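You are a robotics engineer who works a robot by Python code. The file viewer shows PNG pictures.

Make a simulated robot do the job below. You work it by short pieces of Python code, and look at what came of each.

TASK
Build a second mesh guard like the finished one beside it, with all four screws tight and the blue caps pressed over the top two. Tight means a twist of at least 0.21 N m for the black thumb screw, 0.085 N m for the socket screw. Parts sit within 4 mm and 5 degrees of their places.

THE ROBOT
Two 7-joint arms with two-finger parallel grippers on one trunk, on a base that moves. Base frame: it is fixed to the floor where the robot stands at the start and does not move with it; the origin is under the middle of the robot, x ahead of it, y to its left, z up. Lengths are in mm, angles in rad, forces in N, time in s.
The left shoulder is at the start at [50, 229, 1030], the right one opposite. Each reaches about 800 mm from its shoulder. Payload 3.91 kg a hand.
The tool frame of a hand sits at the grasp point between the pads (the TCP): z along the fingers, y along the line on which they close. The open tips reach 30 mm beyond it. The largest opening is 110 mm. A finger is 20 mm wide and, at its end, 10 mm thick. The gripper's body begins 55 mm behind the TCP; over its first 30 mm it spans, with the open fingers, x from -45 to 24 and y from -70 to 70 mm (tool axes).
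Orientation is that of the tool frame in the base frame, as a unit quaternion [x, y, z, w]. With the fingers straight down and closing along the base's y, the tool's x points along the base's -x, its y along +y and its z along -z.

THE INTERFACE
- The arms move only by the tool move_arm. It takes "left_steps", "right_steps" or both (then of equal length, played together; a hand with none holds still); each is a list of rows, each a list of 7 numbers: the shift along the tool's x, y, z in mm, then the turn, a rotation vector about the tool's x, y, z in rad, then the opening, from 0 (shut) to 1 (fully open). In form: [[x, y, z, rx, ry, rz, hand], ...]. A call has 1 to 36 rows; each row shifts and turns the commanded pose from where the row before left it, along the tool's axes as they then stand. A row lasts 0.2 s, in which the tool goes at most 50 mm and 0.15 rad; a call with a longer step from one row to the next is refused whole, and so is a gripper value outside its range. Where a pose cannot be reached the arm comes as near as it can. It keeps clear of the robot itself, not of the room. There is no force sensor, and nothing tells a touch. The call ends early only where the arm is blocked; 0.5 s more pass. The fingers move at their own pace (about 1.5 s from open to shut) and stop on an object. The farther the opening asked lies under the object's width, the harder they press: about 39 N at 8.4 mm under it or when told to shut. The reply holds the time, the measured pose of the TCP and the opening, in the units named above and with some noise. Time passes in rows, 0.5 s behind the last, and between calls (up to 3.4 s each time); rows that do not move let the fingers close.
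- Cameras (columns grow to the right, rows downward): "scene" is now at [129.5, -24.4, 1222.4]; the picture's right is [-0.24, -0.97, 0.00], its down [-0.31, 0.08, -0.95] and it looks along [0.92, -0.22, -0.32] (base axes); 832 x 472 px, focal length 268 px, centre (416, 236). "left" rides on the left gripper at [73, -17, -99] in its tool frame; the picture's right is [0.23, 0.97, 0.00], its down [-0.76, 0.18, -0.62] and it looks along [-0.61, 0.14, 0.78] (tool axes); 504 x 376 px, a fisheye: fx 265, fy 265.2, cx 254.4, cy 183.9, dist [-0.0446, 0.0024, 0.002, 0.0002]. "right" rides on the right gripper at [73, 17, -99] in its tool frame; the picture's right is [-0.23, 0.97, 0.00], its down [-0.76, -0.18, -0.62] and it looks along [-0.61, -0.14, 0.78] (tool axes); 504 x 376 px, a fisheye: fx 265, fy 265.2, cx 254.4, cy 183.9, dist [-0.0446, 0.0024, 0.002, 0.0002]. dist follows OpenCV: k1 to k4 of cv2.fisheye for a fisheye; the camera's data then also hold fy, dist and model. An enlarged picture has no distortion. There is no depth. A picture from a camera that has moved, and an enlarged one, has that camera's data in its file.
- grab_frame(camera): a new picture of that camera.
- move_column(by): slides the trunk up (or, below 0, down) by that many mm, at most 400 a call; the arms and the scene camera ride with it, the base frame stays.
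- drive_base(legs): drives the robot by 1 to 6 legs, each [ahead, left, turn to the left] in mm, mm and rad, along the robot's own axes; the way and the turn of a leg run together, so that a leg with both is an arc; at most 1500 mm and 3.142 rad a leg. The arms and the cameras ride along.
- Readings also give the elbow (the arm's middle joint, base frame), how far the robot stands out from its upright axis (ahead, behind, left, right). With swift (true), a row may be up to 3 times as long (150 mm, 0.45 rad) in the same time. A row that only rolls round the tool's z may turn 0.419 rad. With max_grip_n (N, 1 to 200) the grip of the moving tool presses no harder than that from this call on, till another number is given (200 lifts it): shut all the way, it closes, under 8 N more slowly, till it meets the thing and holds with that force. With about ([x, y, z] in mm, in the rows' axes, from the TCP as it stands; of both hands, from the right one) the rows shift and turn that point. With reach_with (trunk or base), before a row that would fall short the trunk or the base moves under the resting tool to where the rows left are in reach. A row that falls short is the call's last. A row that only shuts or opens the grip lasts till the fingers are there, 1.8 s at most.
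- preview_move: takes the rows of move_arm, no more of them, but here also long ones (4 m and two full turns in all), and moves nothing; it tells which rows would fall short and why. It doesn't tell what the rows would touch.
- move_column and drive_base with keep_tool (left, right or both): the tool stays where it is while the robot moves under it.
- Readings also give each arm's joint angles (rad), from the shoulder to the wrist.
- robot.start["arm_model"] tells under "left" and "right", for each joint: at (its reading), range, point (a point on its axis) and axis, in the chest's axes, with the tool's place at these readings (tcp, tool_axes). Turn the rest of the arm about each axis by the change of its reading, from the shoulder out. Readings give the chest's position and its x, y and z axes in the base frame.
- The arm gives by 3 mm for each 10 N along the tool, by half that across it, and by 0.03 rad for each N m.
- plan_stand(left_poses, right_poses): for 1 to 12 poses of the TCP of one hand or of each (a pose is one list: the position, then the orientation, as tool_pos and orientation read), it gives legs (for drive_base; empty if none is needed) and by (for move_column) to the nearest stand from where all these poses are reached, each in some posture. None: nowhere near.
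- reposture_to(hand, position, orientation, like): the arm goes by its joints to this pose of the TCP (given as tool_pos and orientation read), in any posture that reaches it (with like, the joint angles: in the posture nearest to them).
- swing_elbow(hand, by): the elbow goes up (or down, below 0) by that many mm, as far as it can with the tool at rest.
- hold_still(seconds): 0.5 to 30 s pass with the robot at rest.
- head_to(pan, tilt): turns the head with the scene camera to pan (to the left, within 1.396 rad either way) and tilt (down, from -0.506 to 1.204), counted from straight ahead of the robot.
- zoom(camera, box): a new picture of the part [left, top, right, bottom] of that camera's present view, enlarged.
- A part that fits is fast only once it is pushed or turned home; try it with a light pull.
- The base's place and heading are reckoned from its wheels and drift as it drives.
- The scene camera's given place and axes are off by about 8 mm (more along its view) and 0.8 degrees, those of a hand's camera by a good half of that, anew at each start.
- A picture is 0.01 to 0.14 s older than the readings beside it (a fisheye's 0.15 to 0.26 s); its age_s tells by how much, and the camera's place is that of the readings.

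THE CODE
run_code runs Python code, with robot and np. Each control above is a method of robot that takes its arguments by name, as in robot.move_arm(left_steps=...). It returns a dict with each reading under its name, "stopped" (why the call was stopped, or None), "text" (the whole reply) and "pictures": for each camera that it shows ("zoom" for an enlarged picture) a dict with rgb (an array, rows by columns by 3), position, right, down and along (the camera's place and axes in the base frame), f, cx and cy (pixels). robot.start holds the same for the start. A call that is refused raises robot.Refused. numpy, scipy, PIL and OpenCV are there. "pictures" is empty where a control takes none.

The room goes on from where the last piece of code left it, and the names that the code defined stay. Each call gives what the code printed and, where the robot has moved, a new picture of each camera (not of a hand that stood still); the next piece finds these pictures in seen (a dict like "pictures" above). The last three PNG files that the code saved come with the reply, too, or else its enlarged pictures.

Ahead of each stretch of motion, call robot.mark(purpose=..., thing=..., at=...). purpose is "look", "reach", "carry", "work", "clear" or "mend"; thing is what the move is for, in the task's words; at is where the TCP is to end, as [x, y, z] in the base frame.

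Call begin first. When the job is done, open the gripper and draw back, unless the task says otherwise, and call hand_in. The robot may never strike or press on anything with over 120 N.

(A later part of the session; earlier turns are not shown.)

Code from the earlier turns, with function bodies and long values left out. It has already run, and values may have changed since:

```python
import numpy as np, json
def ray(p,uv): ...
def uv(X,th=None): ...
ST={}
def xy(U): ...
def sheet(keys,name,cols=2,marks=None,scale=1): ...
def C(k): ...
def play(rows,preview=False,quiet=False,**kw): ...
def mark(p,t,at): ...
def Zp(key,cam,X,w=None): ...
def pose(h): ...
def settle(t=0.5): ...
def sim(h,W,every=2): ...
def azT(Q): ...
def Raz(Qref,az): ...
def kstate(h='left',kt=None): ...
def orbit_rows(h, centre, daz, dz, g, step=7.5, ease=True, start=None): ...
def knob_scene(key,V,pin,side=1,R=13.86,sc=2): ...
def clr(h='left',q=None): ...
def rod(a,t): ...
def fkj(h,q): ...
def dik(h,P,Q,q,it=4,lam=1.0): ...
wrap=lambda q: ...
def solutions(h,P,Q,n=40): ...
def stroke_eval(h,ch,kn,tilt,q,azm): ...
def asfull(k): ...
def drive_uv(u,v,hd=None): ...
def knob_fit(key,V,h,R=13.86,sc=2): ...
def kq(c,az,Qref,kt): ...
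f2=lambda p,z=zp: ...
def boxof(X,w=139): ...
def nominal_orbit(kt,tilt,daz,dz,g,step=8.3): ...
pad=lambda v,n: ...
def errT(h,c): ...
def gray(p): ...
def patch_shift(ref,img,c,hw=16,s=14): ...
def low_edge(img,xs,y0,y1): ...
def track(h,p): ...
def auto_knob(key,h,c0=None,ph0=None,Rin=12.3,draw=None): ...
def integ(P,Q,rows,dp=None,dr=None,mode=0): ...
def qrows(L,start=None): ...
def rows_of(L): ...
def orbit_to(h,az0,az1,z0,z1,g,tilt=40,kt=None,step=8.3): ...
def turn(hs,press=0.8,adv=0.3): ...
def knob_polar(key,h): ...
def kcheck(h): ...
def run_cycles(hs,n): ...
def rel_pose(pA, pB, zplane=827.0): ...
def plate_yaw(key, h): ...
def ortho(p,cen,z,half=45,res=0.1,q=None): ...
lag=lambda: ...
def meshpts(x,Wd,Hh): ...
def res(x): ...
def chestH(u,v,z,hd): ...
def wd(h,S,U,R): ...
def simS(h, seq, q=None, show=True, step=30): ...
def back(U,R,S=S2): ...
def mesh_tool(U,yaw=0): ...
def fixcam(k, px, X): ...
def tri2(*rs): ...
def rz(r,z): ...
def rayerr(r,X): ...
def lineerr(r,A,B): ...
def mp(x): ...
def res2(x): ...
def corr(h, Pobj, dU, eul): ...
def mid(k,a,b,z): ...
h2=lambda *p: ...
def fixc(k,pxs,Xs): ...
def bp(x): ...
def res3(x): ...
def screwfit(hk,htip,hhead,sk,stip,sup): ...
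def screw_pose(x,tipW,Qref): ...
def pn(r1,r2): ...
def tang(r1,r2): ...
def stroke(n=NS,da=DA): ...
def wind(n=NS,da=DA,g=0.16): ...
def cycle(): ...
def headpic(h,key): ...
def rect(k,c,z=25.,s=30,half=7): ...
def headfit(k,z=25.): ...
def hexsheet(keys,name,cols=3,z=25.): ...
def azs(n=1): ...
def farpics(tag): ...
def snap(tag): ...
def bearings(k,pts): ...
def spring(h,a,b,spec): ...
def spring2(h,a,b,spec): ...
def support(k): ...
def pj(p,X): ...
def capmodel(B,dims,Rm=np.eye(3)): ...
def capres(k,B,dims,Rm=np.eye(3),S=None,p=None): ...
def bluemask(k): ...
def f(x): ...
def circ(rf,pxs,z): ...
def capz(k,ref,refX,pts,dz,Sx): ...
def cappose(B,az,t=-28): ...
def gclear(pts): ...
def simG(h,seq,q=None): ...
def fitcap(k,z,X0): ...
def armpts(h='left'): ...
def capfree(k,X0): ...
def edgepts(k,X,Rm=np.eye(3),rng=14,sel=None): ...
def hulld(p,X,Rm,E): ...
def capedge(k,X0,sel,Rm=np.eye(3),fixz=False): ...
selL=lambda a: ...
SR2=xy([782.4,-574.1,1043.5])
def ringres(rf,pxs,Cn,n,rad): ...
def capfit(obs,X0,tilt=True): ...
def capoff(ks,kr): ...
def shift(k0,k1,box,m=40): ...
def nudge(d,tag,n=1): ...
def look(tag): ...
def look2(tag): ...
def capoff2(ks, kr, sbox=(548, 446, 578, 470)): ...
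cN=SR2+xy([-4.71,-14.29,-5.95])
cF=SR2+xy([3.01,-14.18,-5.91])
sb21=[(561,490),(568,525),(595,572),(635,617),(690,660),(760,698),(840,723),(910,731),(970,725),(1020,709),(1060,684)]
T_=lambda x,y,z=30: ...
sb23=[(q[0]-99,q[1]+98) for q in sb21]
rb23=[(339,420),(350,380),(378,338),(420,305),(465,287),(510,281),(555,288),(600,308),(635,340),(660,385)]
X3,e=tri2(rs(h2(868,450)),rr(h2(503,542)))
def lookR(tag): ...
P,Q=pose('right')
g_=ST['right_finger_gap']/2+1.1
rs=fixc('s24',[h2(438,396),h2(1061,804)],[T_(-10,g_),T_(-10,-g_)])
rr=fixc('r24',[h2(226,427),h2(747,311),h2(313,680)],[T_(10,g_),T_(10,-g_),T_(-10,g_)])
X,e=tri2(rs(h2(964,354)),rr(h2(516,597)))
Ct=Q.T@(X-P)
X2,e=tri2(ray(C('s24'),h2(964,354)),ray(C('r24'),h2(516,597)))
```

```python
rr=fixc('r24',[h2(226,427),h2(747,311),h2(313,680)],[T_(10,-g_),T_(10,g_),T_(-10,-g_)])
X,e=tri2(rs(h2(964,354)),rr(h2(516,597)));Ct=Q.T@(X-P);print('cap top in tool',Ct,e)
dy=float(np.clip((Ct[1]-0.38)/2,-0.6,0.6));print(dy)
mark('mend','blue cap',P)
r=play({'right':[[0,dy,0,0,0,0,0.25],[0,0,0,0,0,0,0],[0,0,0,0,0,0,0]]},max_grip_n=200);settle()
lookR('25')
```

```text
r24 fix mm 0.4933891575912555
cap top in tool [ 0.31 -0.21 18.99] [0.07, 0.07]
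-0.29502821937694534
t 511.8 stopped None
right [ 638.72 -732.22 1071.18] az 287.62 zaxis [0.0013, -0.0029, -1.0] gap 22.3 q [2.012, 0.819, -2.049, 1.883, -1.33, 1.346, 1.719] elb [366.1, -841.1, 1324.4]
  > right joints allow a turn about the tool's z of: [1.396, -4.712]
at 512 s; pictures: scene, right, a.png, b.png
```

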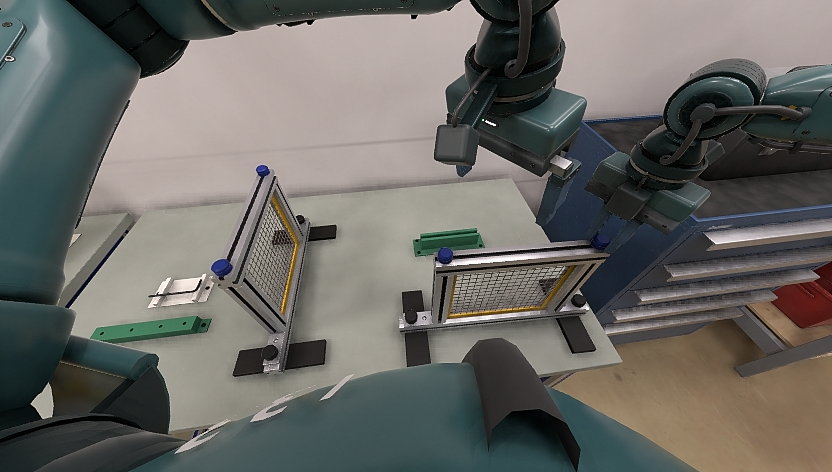

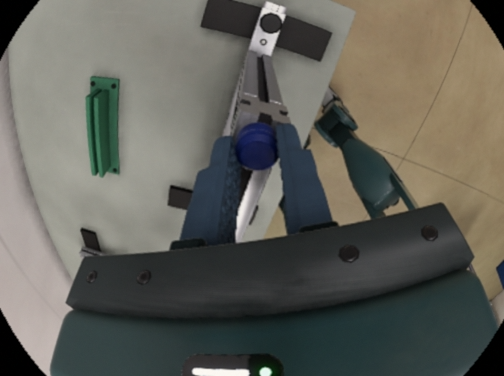

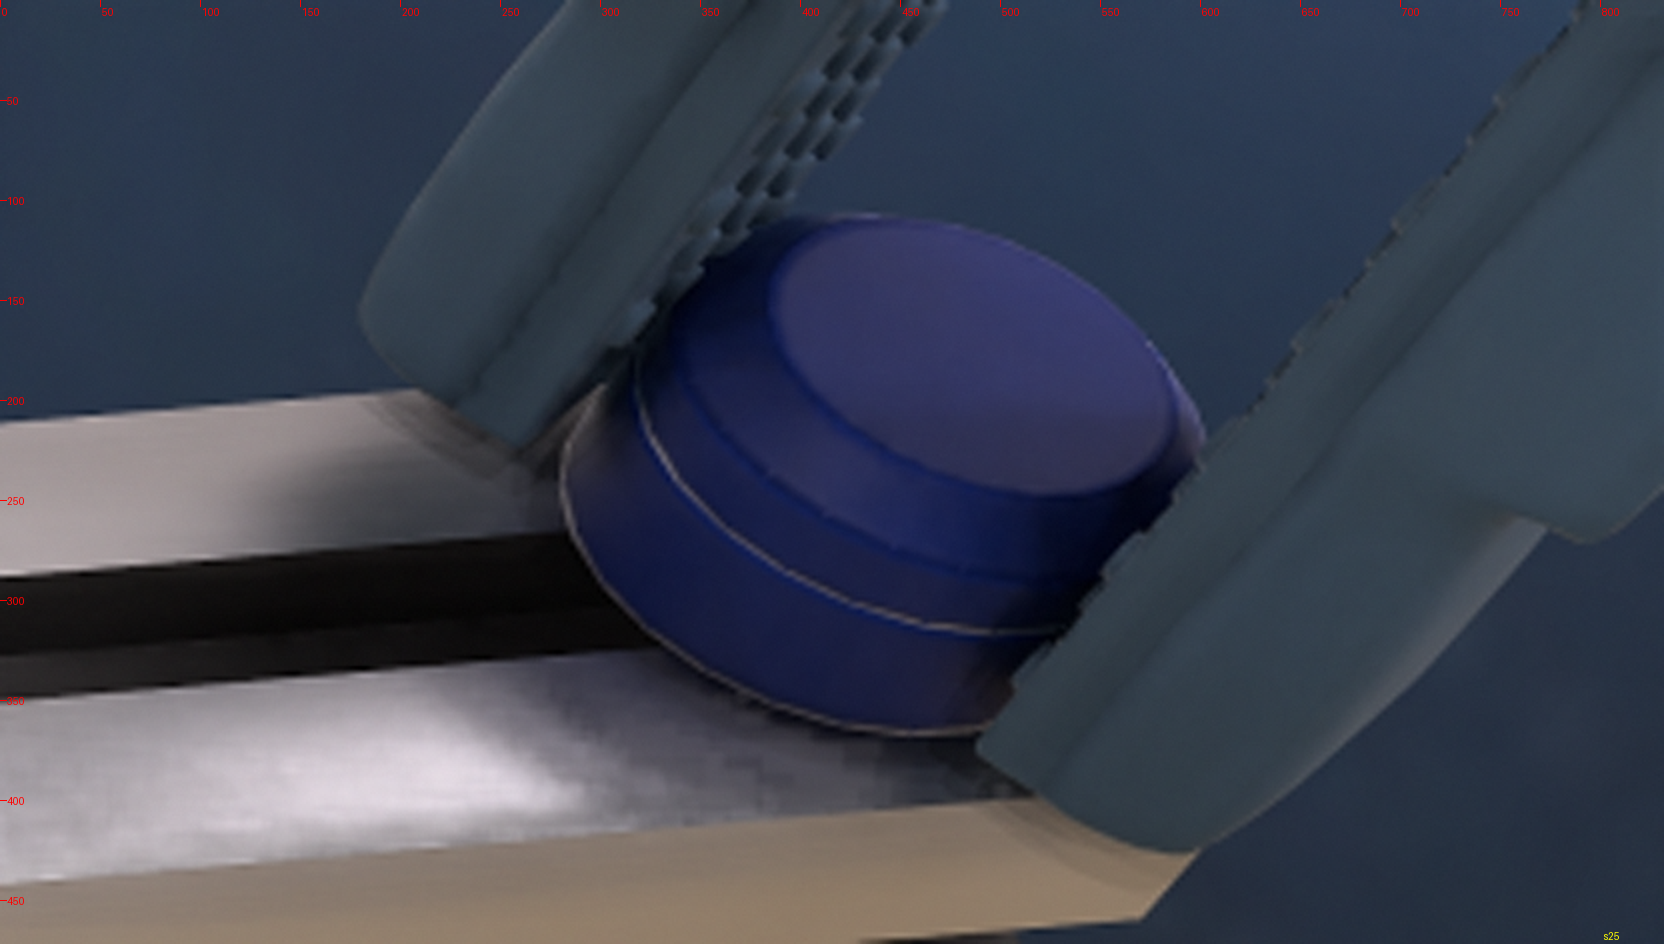

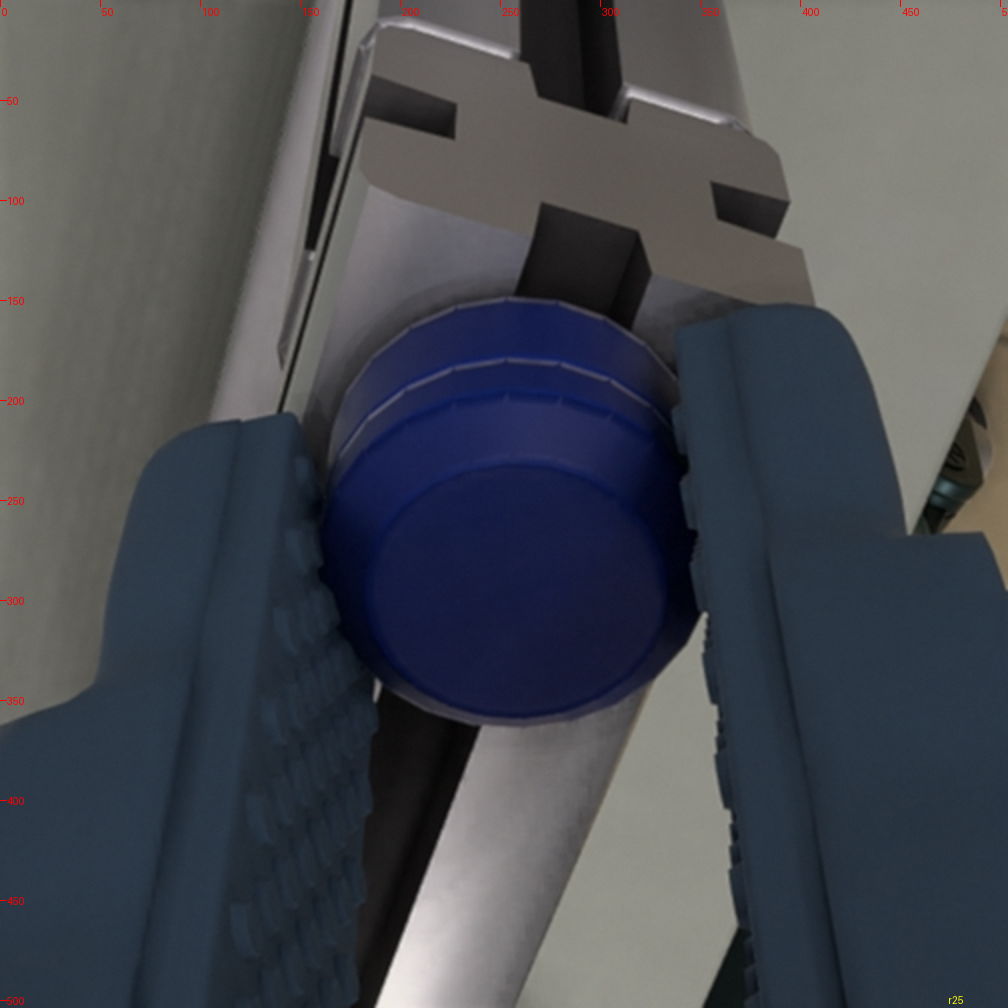

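```python
P25,Q=pose('right');mark('mend','blue cap',P25+[0,0,-1.3])
r=play({'right':[[0,0,1.5,0,0,0,0],[0,0,2.5,0,0,0,0],[0,0,3.5,0,0,0,0],[0,0,3.5,0,0,0,0]]});settle();print(uv(pose('right')[0]-P25))
lookR('26')
sb25=[(561,492),(570,527),(597,574),(637,619),(692,662),(762,701),(842,727),(912,735),(972,729)]
rb25=[(331,440),(345,395),(372,355),(412,324),(462,303),(512,296),(560,300),(605,316),(645,343),(672,375)]
def capoff3(tag):
    ks,kr='s'+tag,'r'+tag
    a,c1=shift('s25',ks,(300,215,480,372));b,c2=shift('s25',ks,(505,432,590,470),m=20);c,c3=shift('r25',kr,(185,155,325,240));d,c4=shift('r25',kr,(180,5,400,135))
    rs=fixc(ks,[h2(1129,607)+b],[cN]);rr=fixc(kr,[h2(533,236)+d,h2(652,274)+d],[cF,cN])
    X,n,e=capfit([(rs,[np.array(q)+2*a for q in sb25],0,11.9),(rr,[np.array(q)+2*c for q in rb25],0,11.9)],SR2,False)
    print(a,b,c,d,np.round([c1,c2,c3,c4],2));return uv(X-SR2),e
print(capoff3('25'));print(capoff3('26'))
```

```text
t 513.3 stopped None
right [ 638.22 -732.04 1070.27] az 287.42 zaxis [0.0058, -0.0054, -1.0] gap 22.3 q [2.005, 0.817, -2.047, 1.883, -1.339, 1.342, 1.721] elb [367.4, -841.4, 1323.6]
  > right joints allow a turn about the tool's z of: [1.396, -4.712]
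[-0.47  0.16 -0.99]
s25 fix mm 0.3661406096716246
r25 fix mm 2.9308115345498735
[0. 0.] [-0.01 -0.  ] [0. 0.] [0.01 0.  ] [1. 1. 1. 1.]
(array([-0.4 ,  0.4 , -4.46]), np.float64(0.06306651612059504))
s26 fix mm 0.5322058106241684
r26 fix mm 2.9226384706085553
[-11.41   3.01] [-5.81 -4.66] [ 0.14 -0.03] [0.73 1.85] [0.77 0.89 0.97 0.97]
(array([-0.44,  0.64, -5.55]), np.float64(0.09493106189487281))
at 514 s; pictures: scene, a.png, b.png
```

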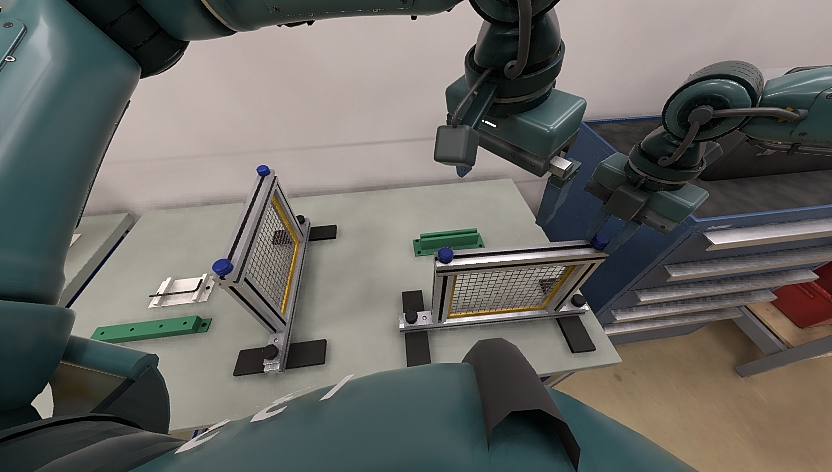

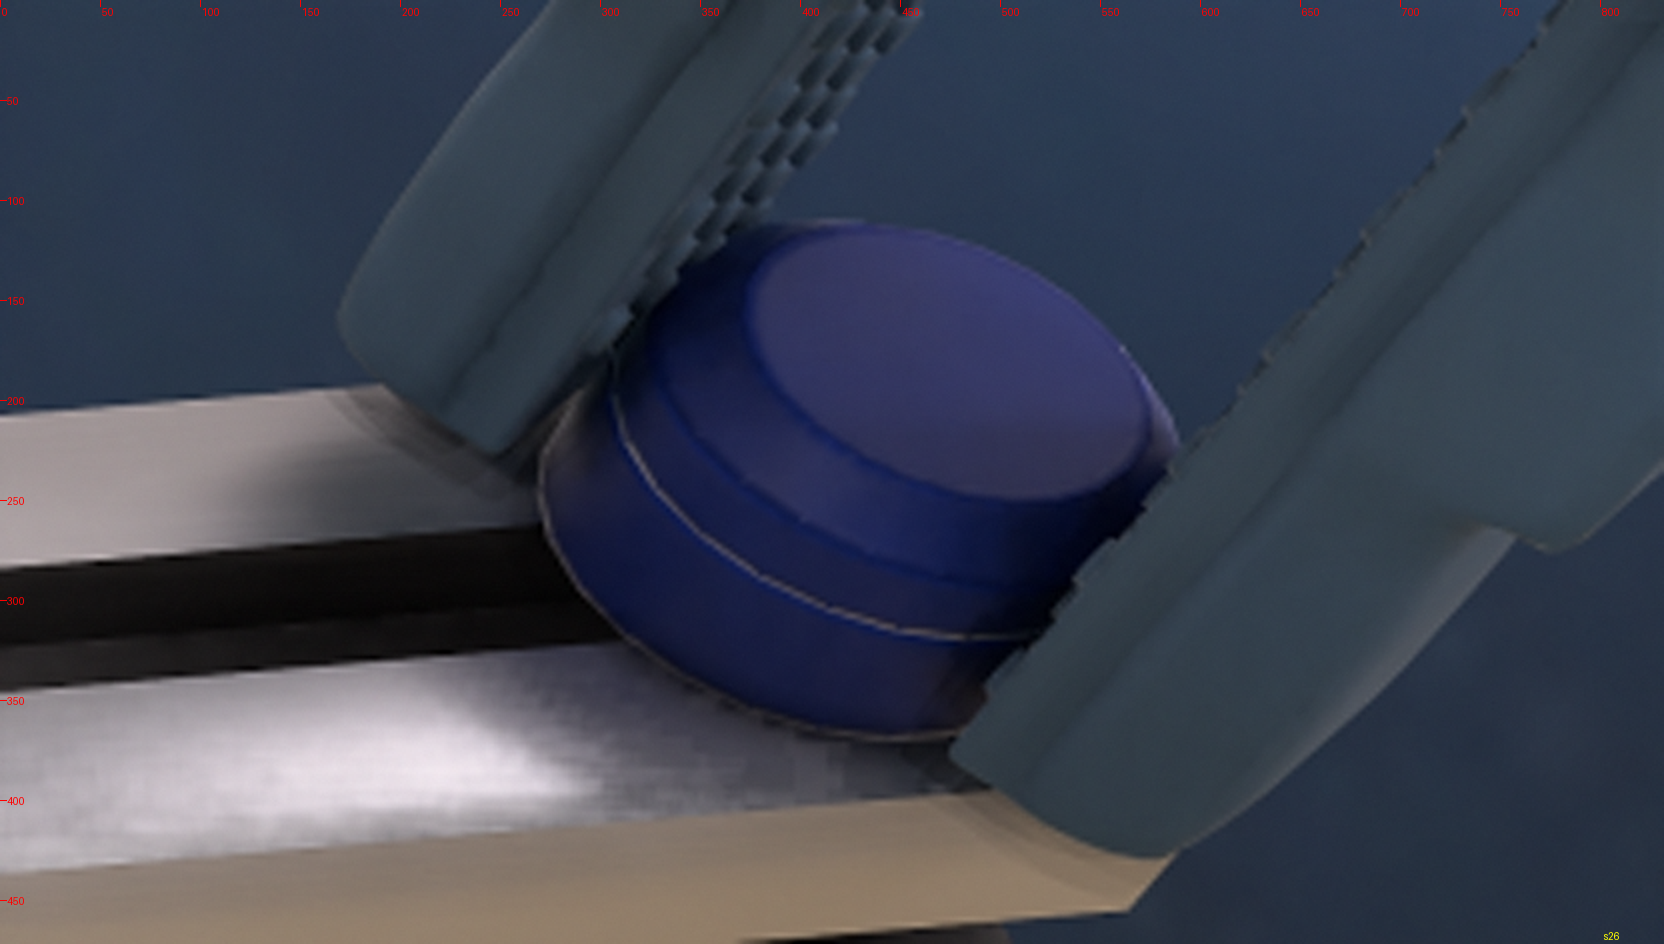

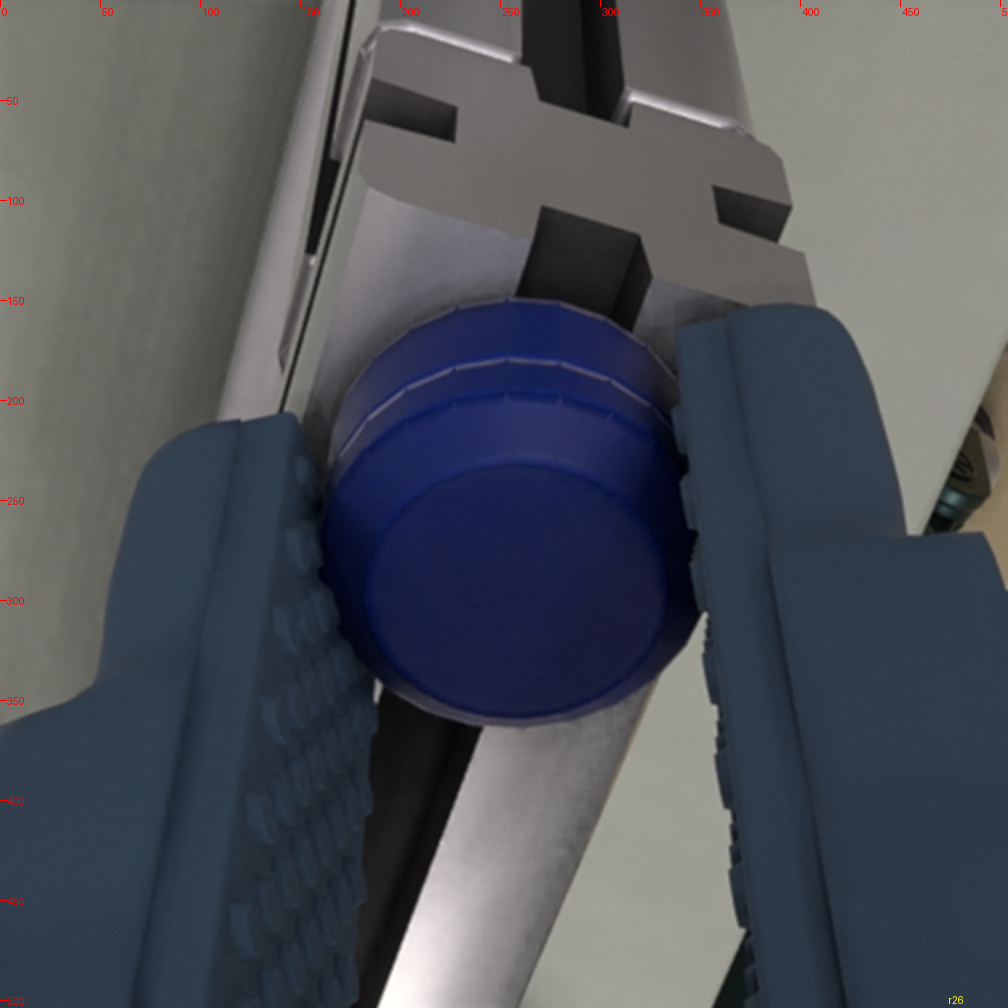

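```python
P,Q=pose('right');mark('work','blue cap',P+[0,0,0.3])
r=play({'right':[[0,0,-4.95,0,0,0,0]]*2+[[0,0,-1.2,0,0,0,0]]*2});settle(1.0);print(uv(pose('right')[0]-P25))
lookR('27');print(capoff3('27'))
```

```text
t 515.0 stopped None
right [ 638.89 -732.22 1072.87] az 287.54 zaxis [0.001, -0.003, -1.0] gap 22.3 q [2.011, 0.82, -2.042, 1.883, -1.33, 1.353, 1.719] elb [363.2, -842.4, 1325.0]
  > right joints allow a turn about the tool's z of: [1.396, -4.712]
[0.38 0.09 1.6 ]
s27 fix mm 0.4015053151319817
r27 fix mm 2.911926164405549
[  9.21 -10.89] [-0.23 -0.07] [-4.77  9.81] [-5.38  5.41] [0.81 0.99 0.92 0.93]
(array([-0.34,  0.22, -2.83]), np.float64(0.07023524331822625))
at 516 s; pictures: scene, a.png, b.png
```

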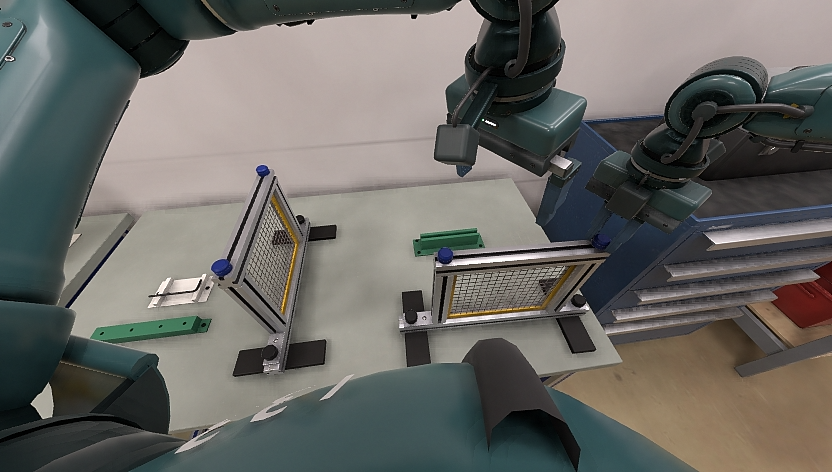

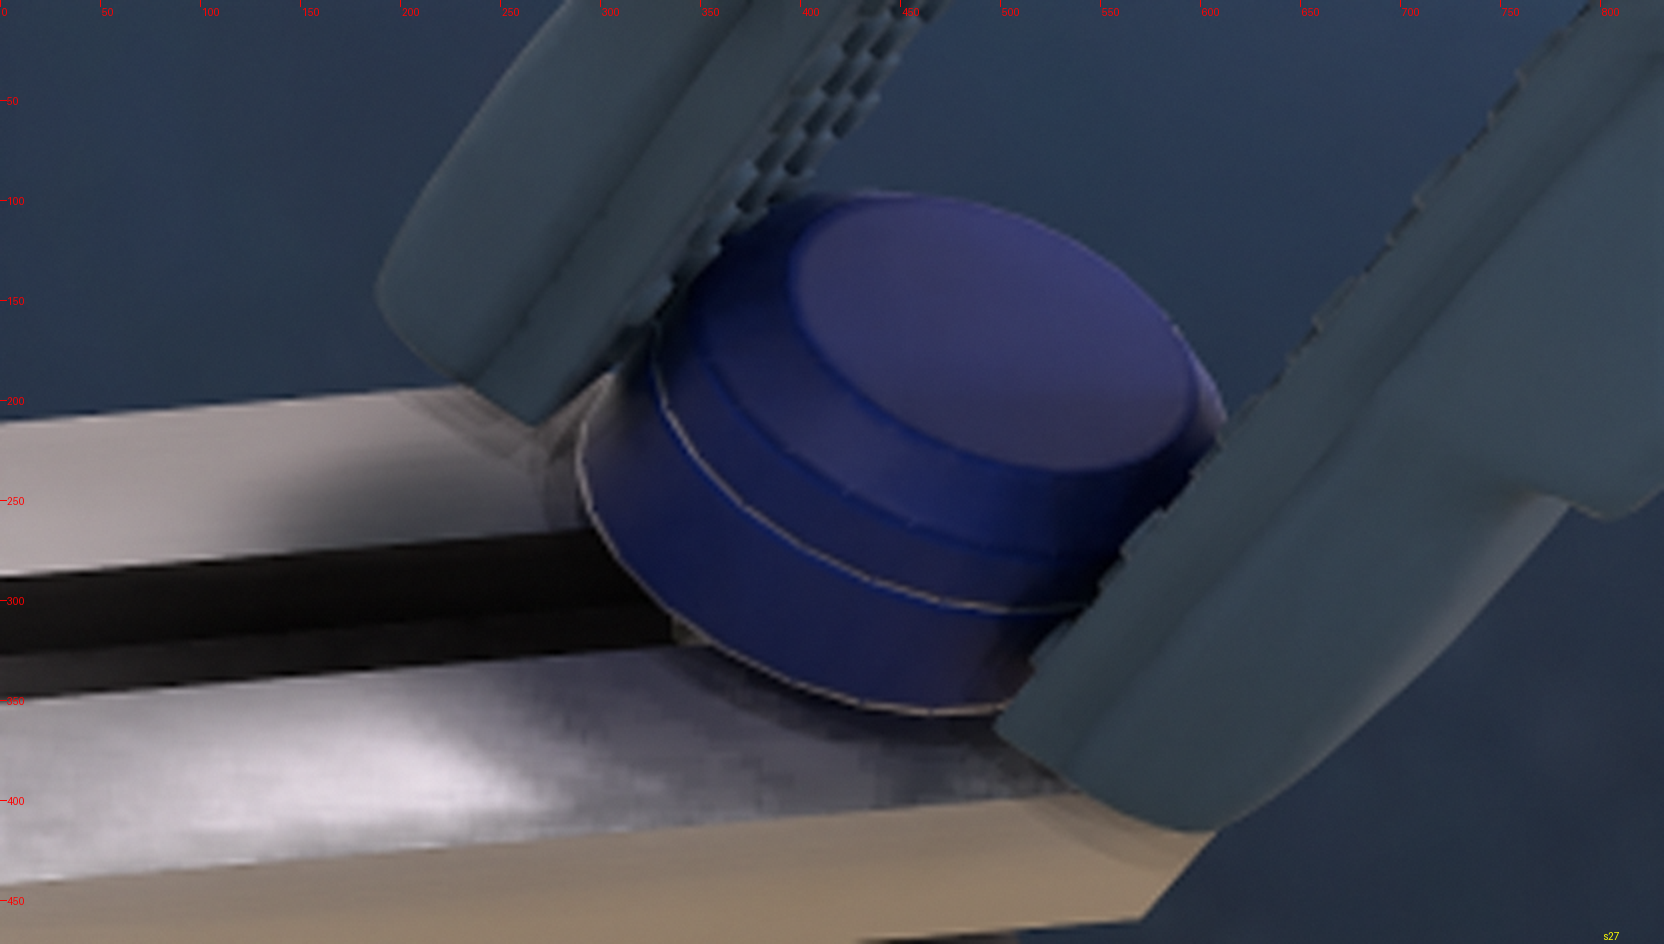

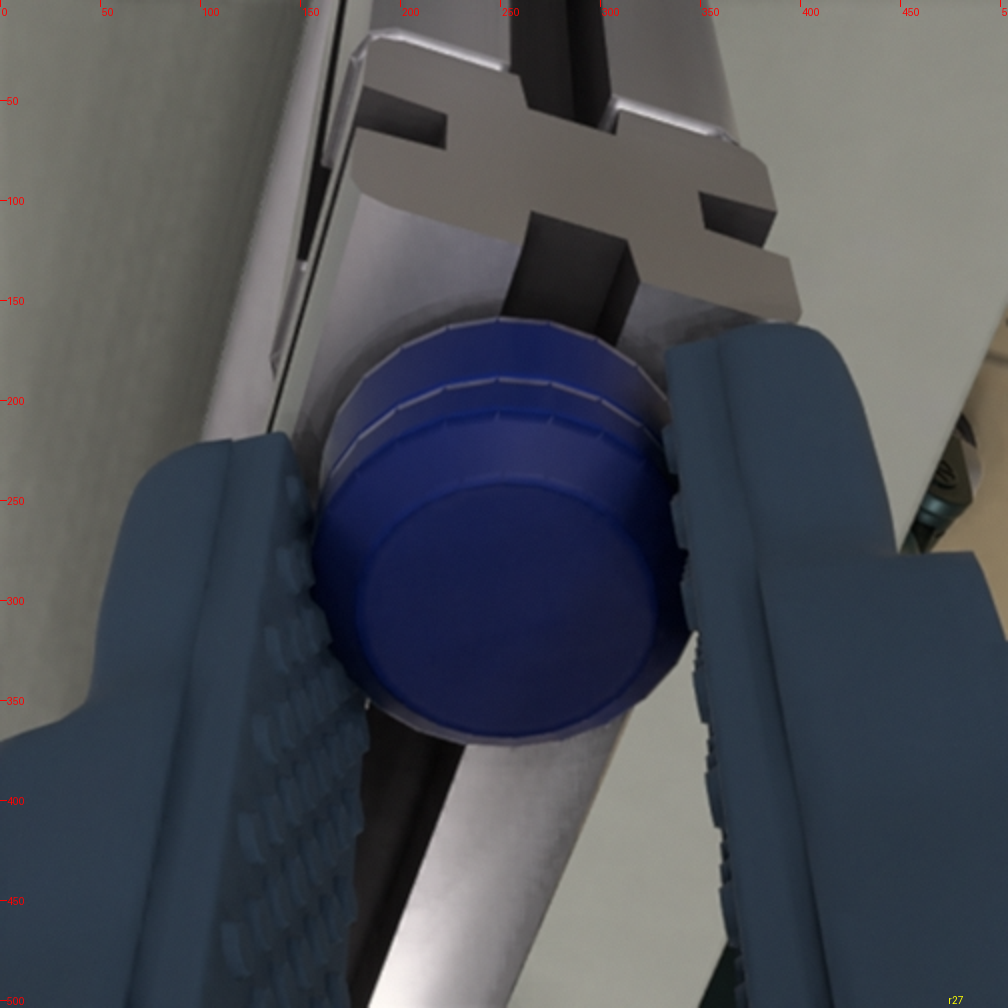

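```python
P,Q=pose('right');mark('mend','blue cap',P+[0,0,4.5])
up=lambda d:list(Q.T@xy(d))+[0,0,0,0]
r=play({'right':[up([0,0,4]),up([0,0,6]),up([0,0,5]),up([0,0,0]),up([-0.05,-0.05,-5.5]),up([0,0,-5.0])]});settle();print(uv(pose('right')[0]-P25))
lookR('28')
def capoff3(tag,m=70):
    ks,kr='s'+tag,'r'+tag
    a,c1=shift('s25',ks,(300,215,480,372),m=m);b,c2=shift('s25',ks,(505,432,590,470),m=20);c,c3=shift('r25',kr,(185,155,325,240),m=m);d,c4=shift('r25',kr,(180,5,400,135),m=m)
    rs=fixc(ks,[h2(1129,607)+b],[cN]);rr=fixc(kr,[h2(533,236)+d,h2(652,274)+d],[cF,cN])
    X,n,e=capfit([(rs,[np.array(q)+2*a for q in sb25],0,11.9),(rr,[np.array(q)+2*c for q in rb25],0,11.9)],SR2,False)
    print(a,b,c,d,np.round([c1,c2,c3,c4],2));return uv(X-SR2),e
print(capoff3('28'))
```

```text
t 517.6 stopped None
right [ 639.36 -733.14 1076.29] az 287.58 zaxis [0.0032, -0.0012, -1.0] gap 22.3 q [2.026, 0.817, -2.054, 1.883, -1.319, 1.349, 1.716] elb [364.6, -841.4, 1326.7]
  > right joints allow a turn about the tool's z of: [1.396, -4.712]
[ 0.87 -0.56  5.31]
s28 fix mm 0.5230336276448443
r28 fix mm 3.241581877000347
[ 23.55 -26.8 ] [-5.33  5.57] [-9.7  19.57] [-11.2    6.71] [0.56 0.9  0.85 0.72]
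(array([-0.22, -0.12,  0.43]), np.float64(0.09215365148420951))
at 518 s; pictures: scene, right, a.png, b.png
```

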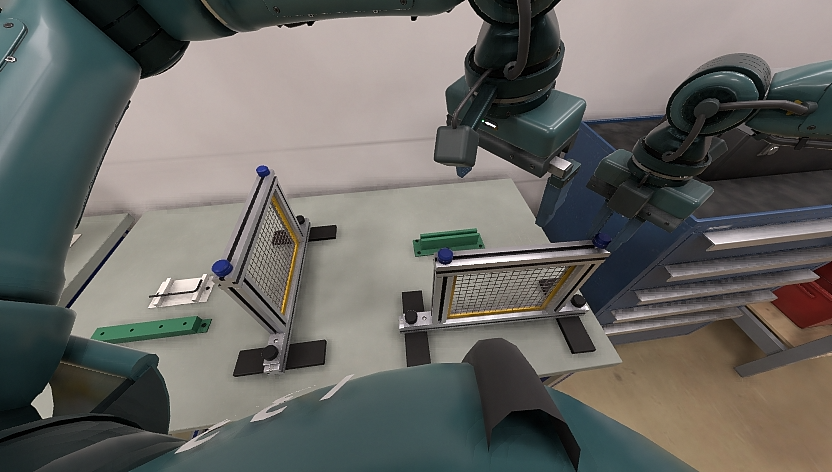

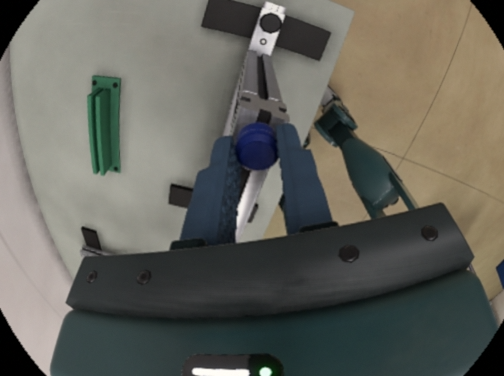

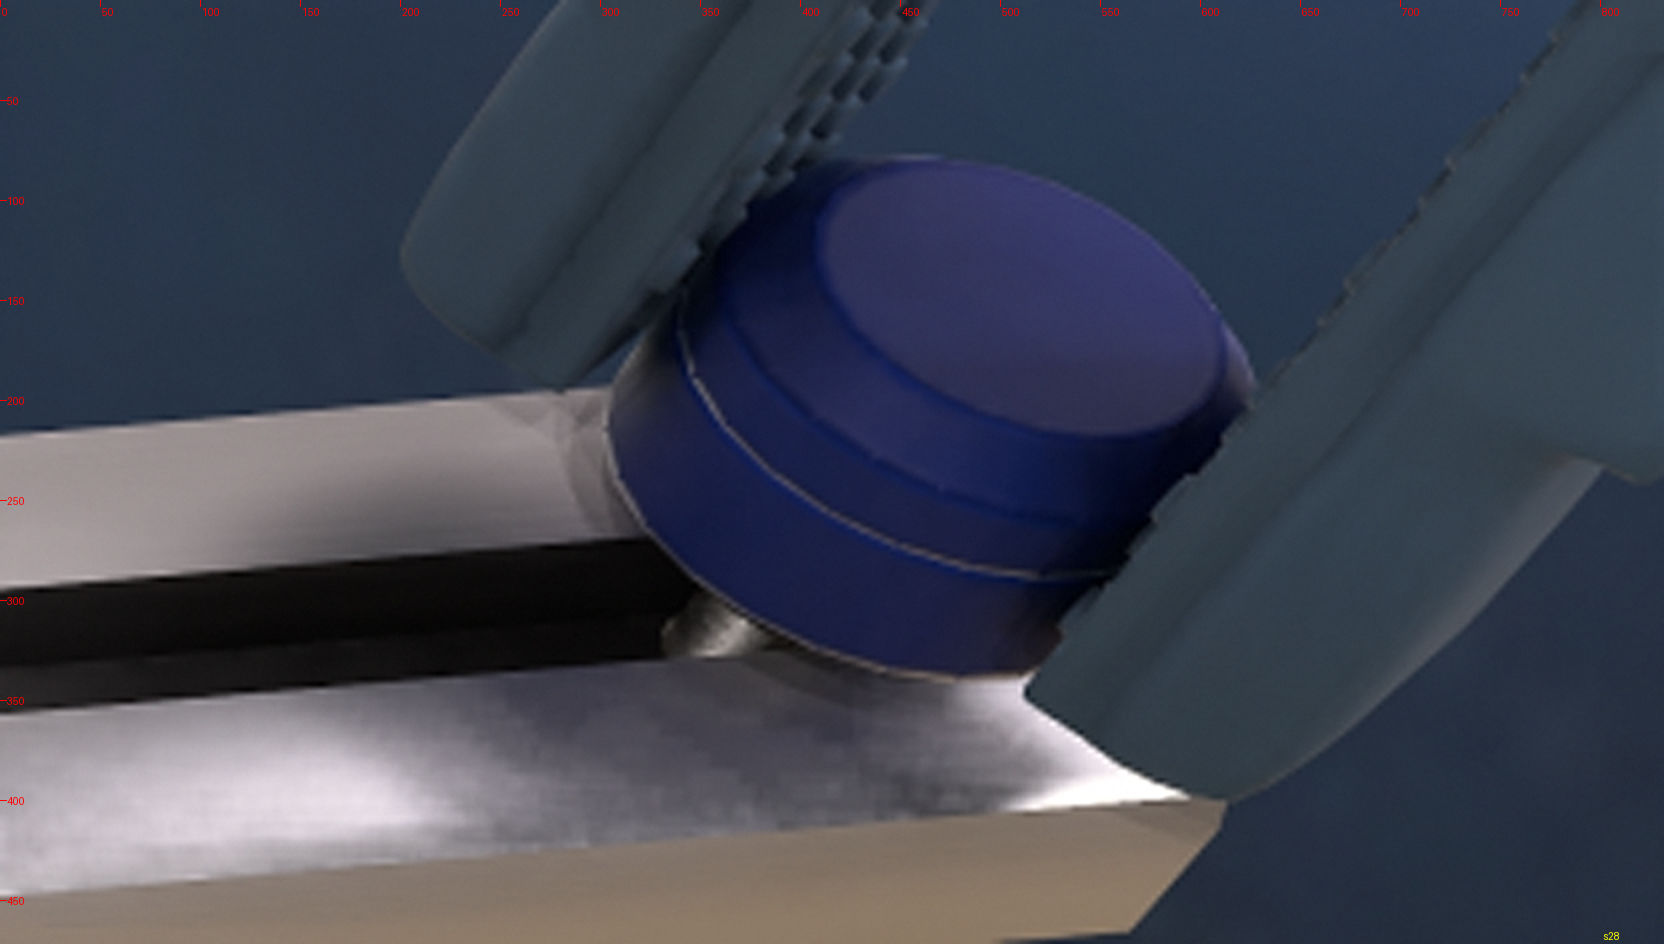

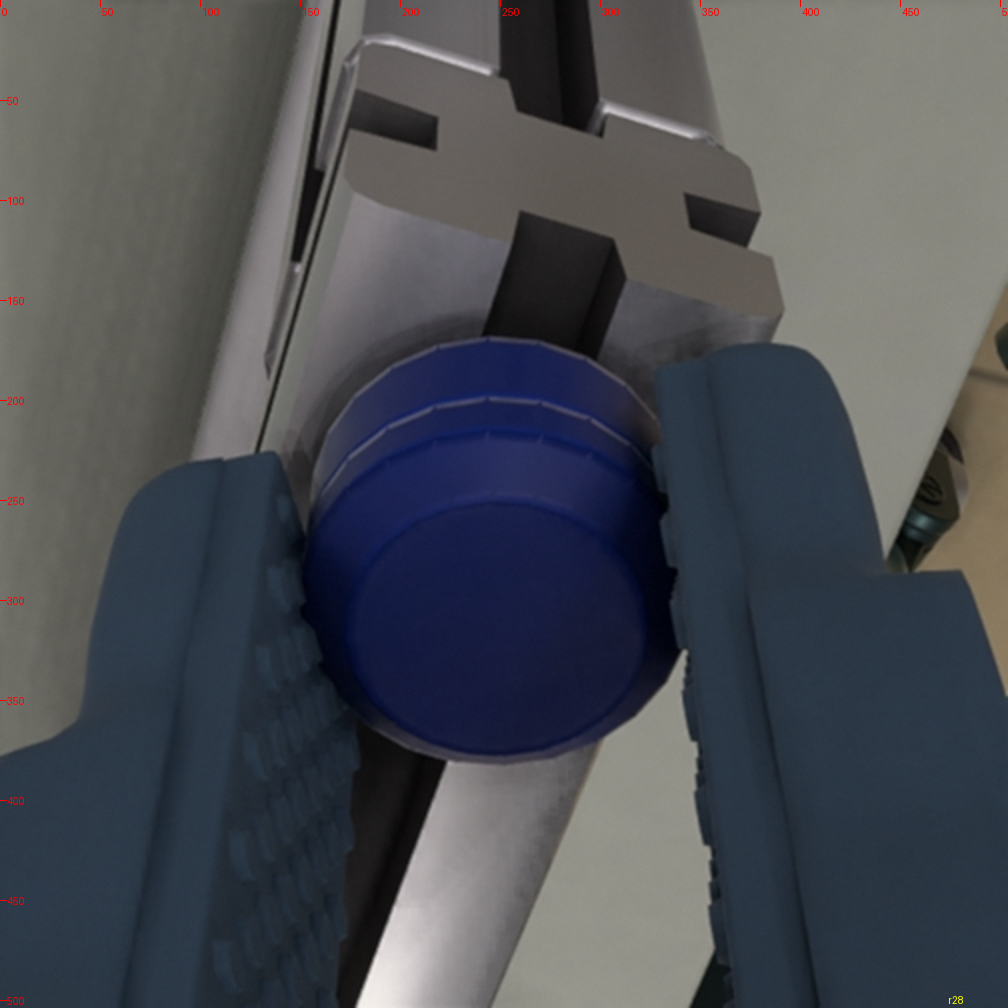

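```python
rs=fixc('s28',[h2(1129,607)+np.array([-5.33,5.57])],[cN]);rr=fixc('r28',[h2(509,243),h2(626,279)],[cF,cN])
a=np.array([23.55,-26.8]);c=np.array([-9.7,19.57])
X,n,e=capfit([(rs,[np.array(q)+2*a for q in sb25],0,11.9),(rr,[np.array(q)+2*c for q in rb25],0,11.9)],SR2,False);print(uv(X-SR2),e)
off28=uv(X-SR2)
```

```text
s28 fix mm 0.5232633693068596
r28 fix mm 3.726478437249288
[-0.47  0.16  0.75] 0.08401531069150728
at 518 s; pictures: none, as the robot has not moved
```

```python
P28,Q=pose('right');mark('mend','blue cap',P28+[0,0,-6.3])
r=play({'right':[up([0,0,-1.2]),up([0,0,-1.8]),up([0,0,-2.3])]});settle();print(uv(pose('right')[0]-P28))
lookR('29');print(capoff3('29'))
```

```text
t 519.1 stopped None
right [ 638.38 -732.14 1071.72] az 287.56 zaxis [-0.0009, -0.0012, -1.0] gap 22.3 q [2.018, 0.815, -2.058, 1.883, -1.326, 1.339, 1.717] elb [363.9, -841.0, 1330.5]
  > right joints allow a turn about the tool's z of: [1.396, -4.712]
[-1.24  0.55 -4.98]
s29 fix mm 0.568967959256001
r29 fix mm 2.6765589057100856
[-3.07  4.18] [-4.32  5.28] [-0.1   5.17] [0.02 4.94] [0.87 0.9  0.97 0.99]
(array([-0.34,  0.37, -4.33]), np.float64(0.07280648391638773))
at 520 s; pictures: scene, right, a.png, b.png
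```

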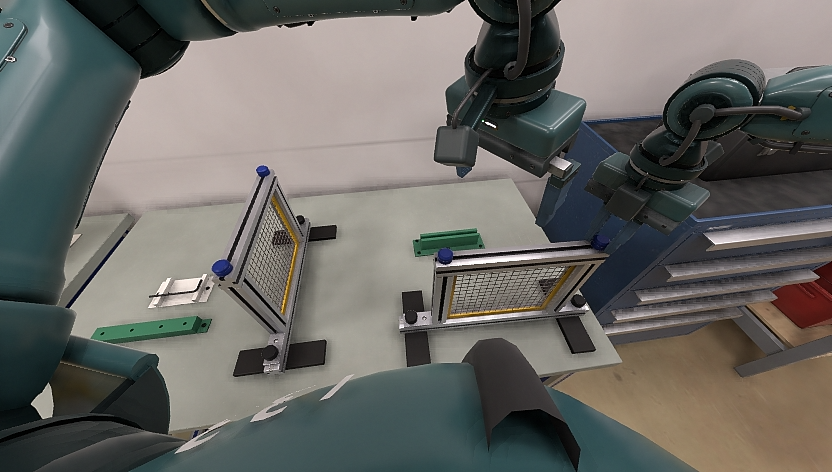

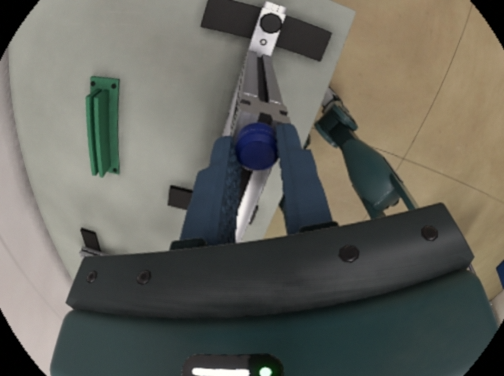

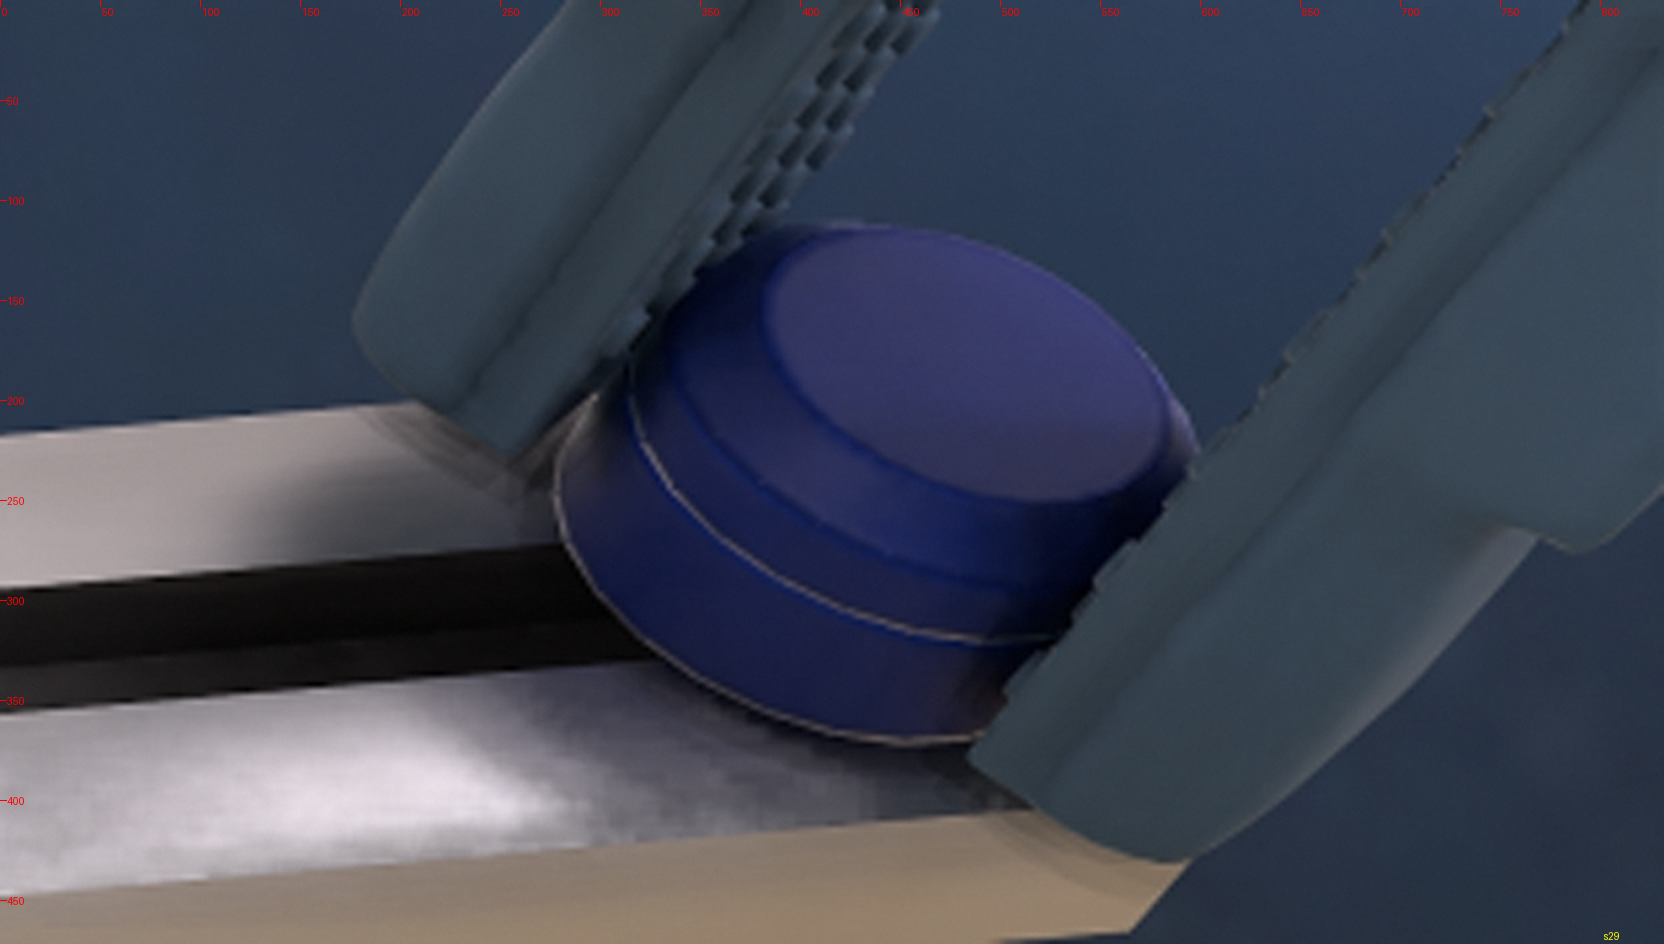

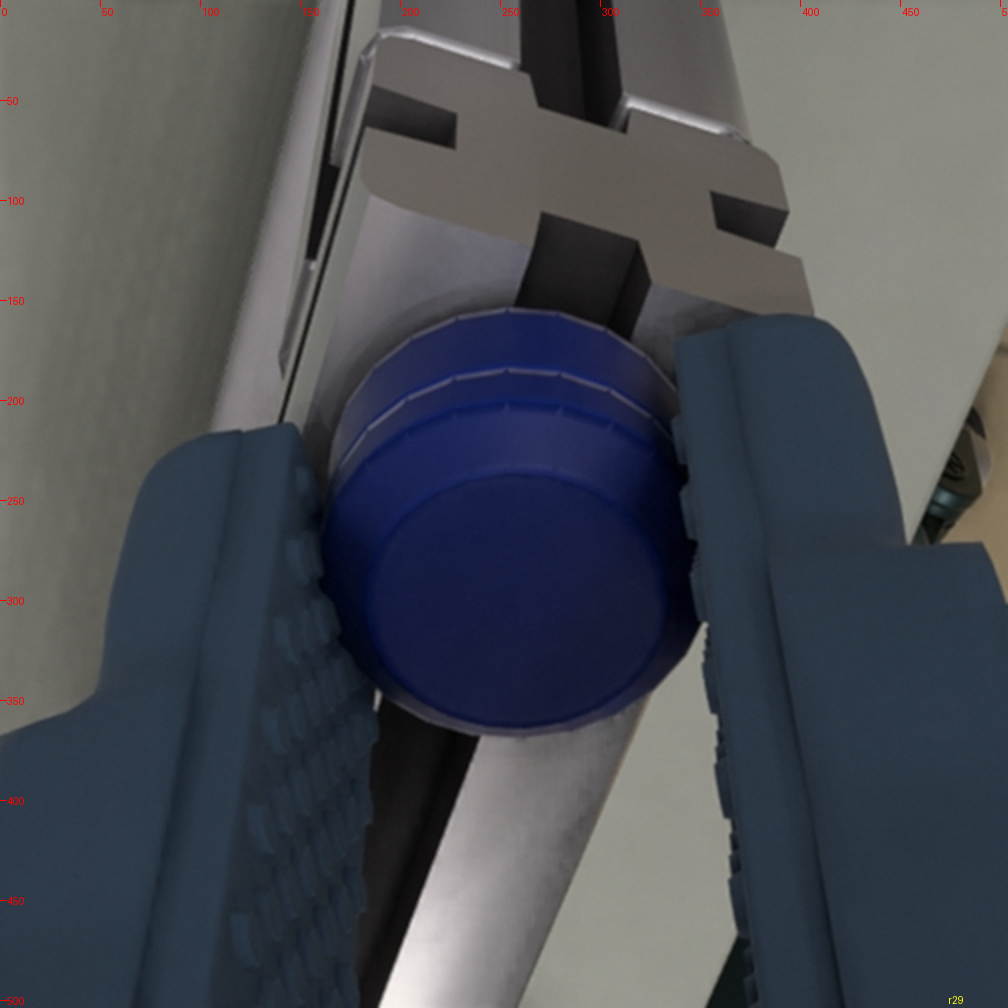

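```python
P29,Q=pose('right');mark('mend','blue cap',P29+[0,0,-1.2])
r=play({'right':[up([0,-0.1,-2.2]),up([0,0,-3.5]),up([0,0,-3.75]),up([0,0,-3.75])]});settle();print(uv(pose('right')[0]-P29))
lookR('30');print(capoff3('30'))
```

```text
t 520.6 stopped None
right [ 639.2  -732.17 1070.06] az 287.65 zaxis [0.0075, -0.0054, -1.0] gap 22.3 q [2.009, 0.815, -2.058, 1.883, -1.337, 1.333, 1.719] elb [368.4, -845.0, 1325.8]
  > right joints allow a turn about the tool's z of: [1.396, -4.712]
[ 0.88  0.21 -1.53]
s30 fix mm 0.39111404698845825
r30 fix mm 3.3182048039561396
[-15.54   7.98] [-11.31   2.01] [-9.35 -4.65] [-8.15 -2.49] [0.77 0.91 0.92 0.94]
(array([-0.42,  0.57, -5.4 ]), np.float64(0.0742403868643483))
at 521 s; pictures: scene, a.png, b.png
```

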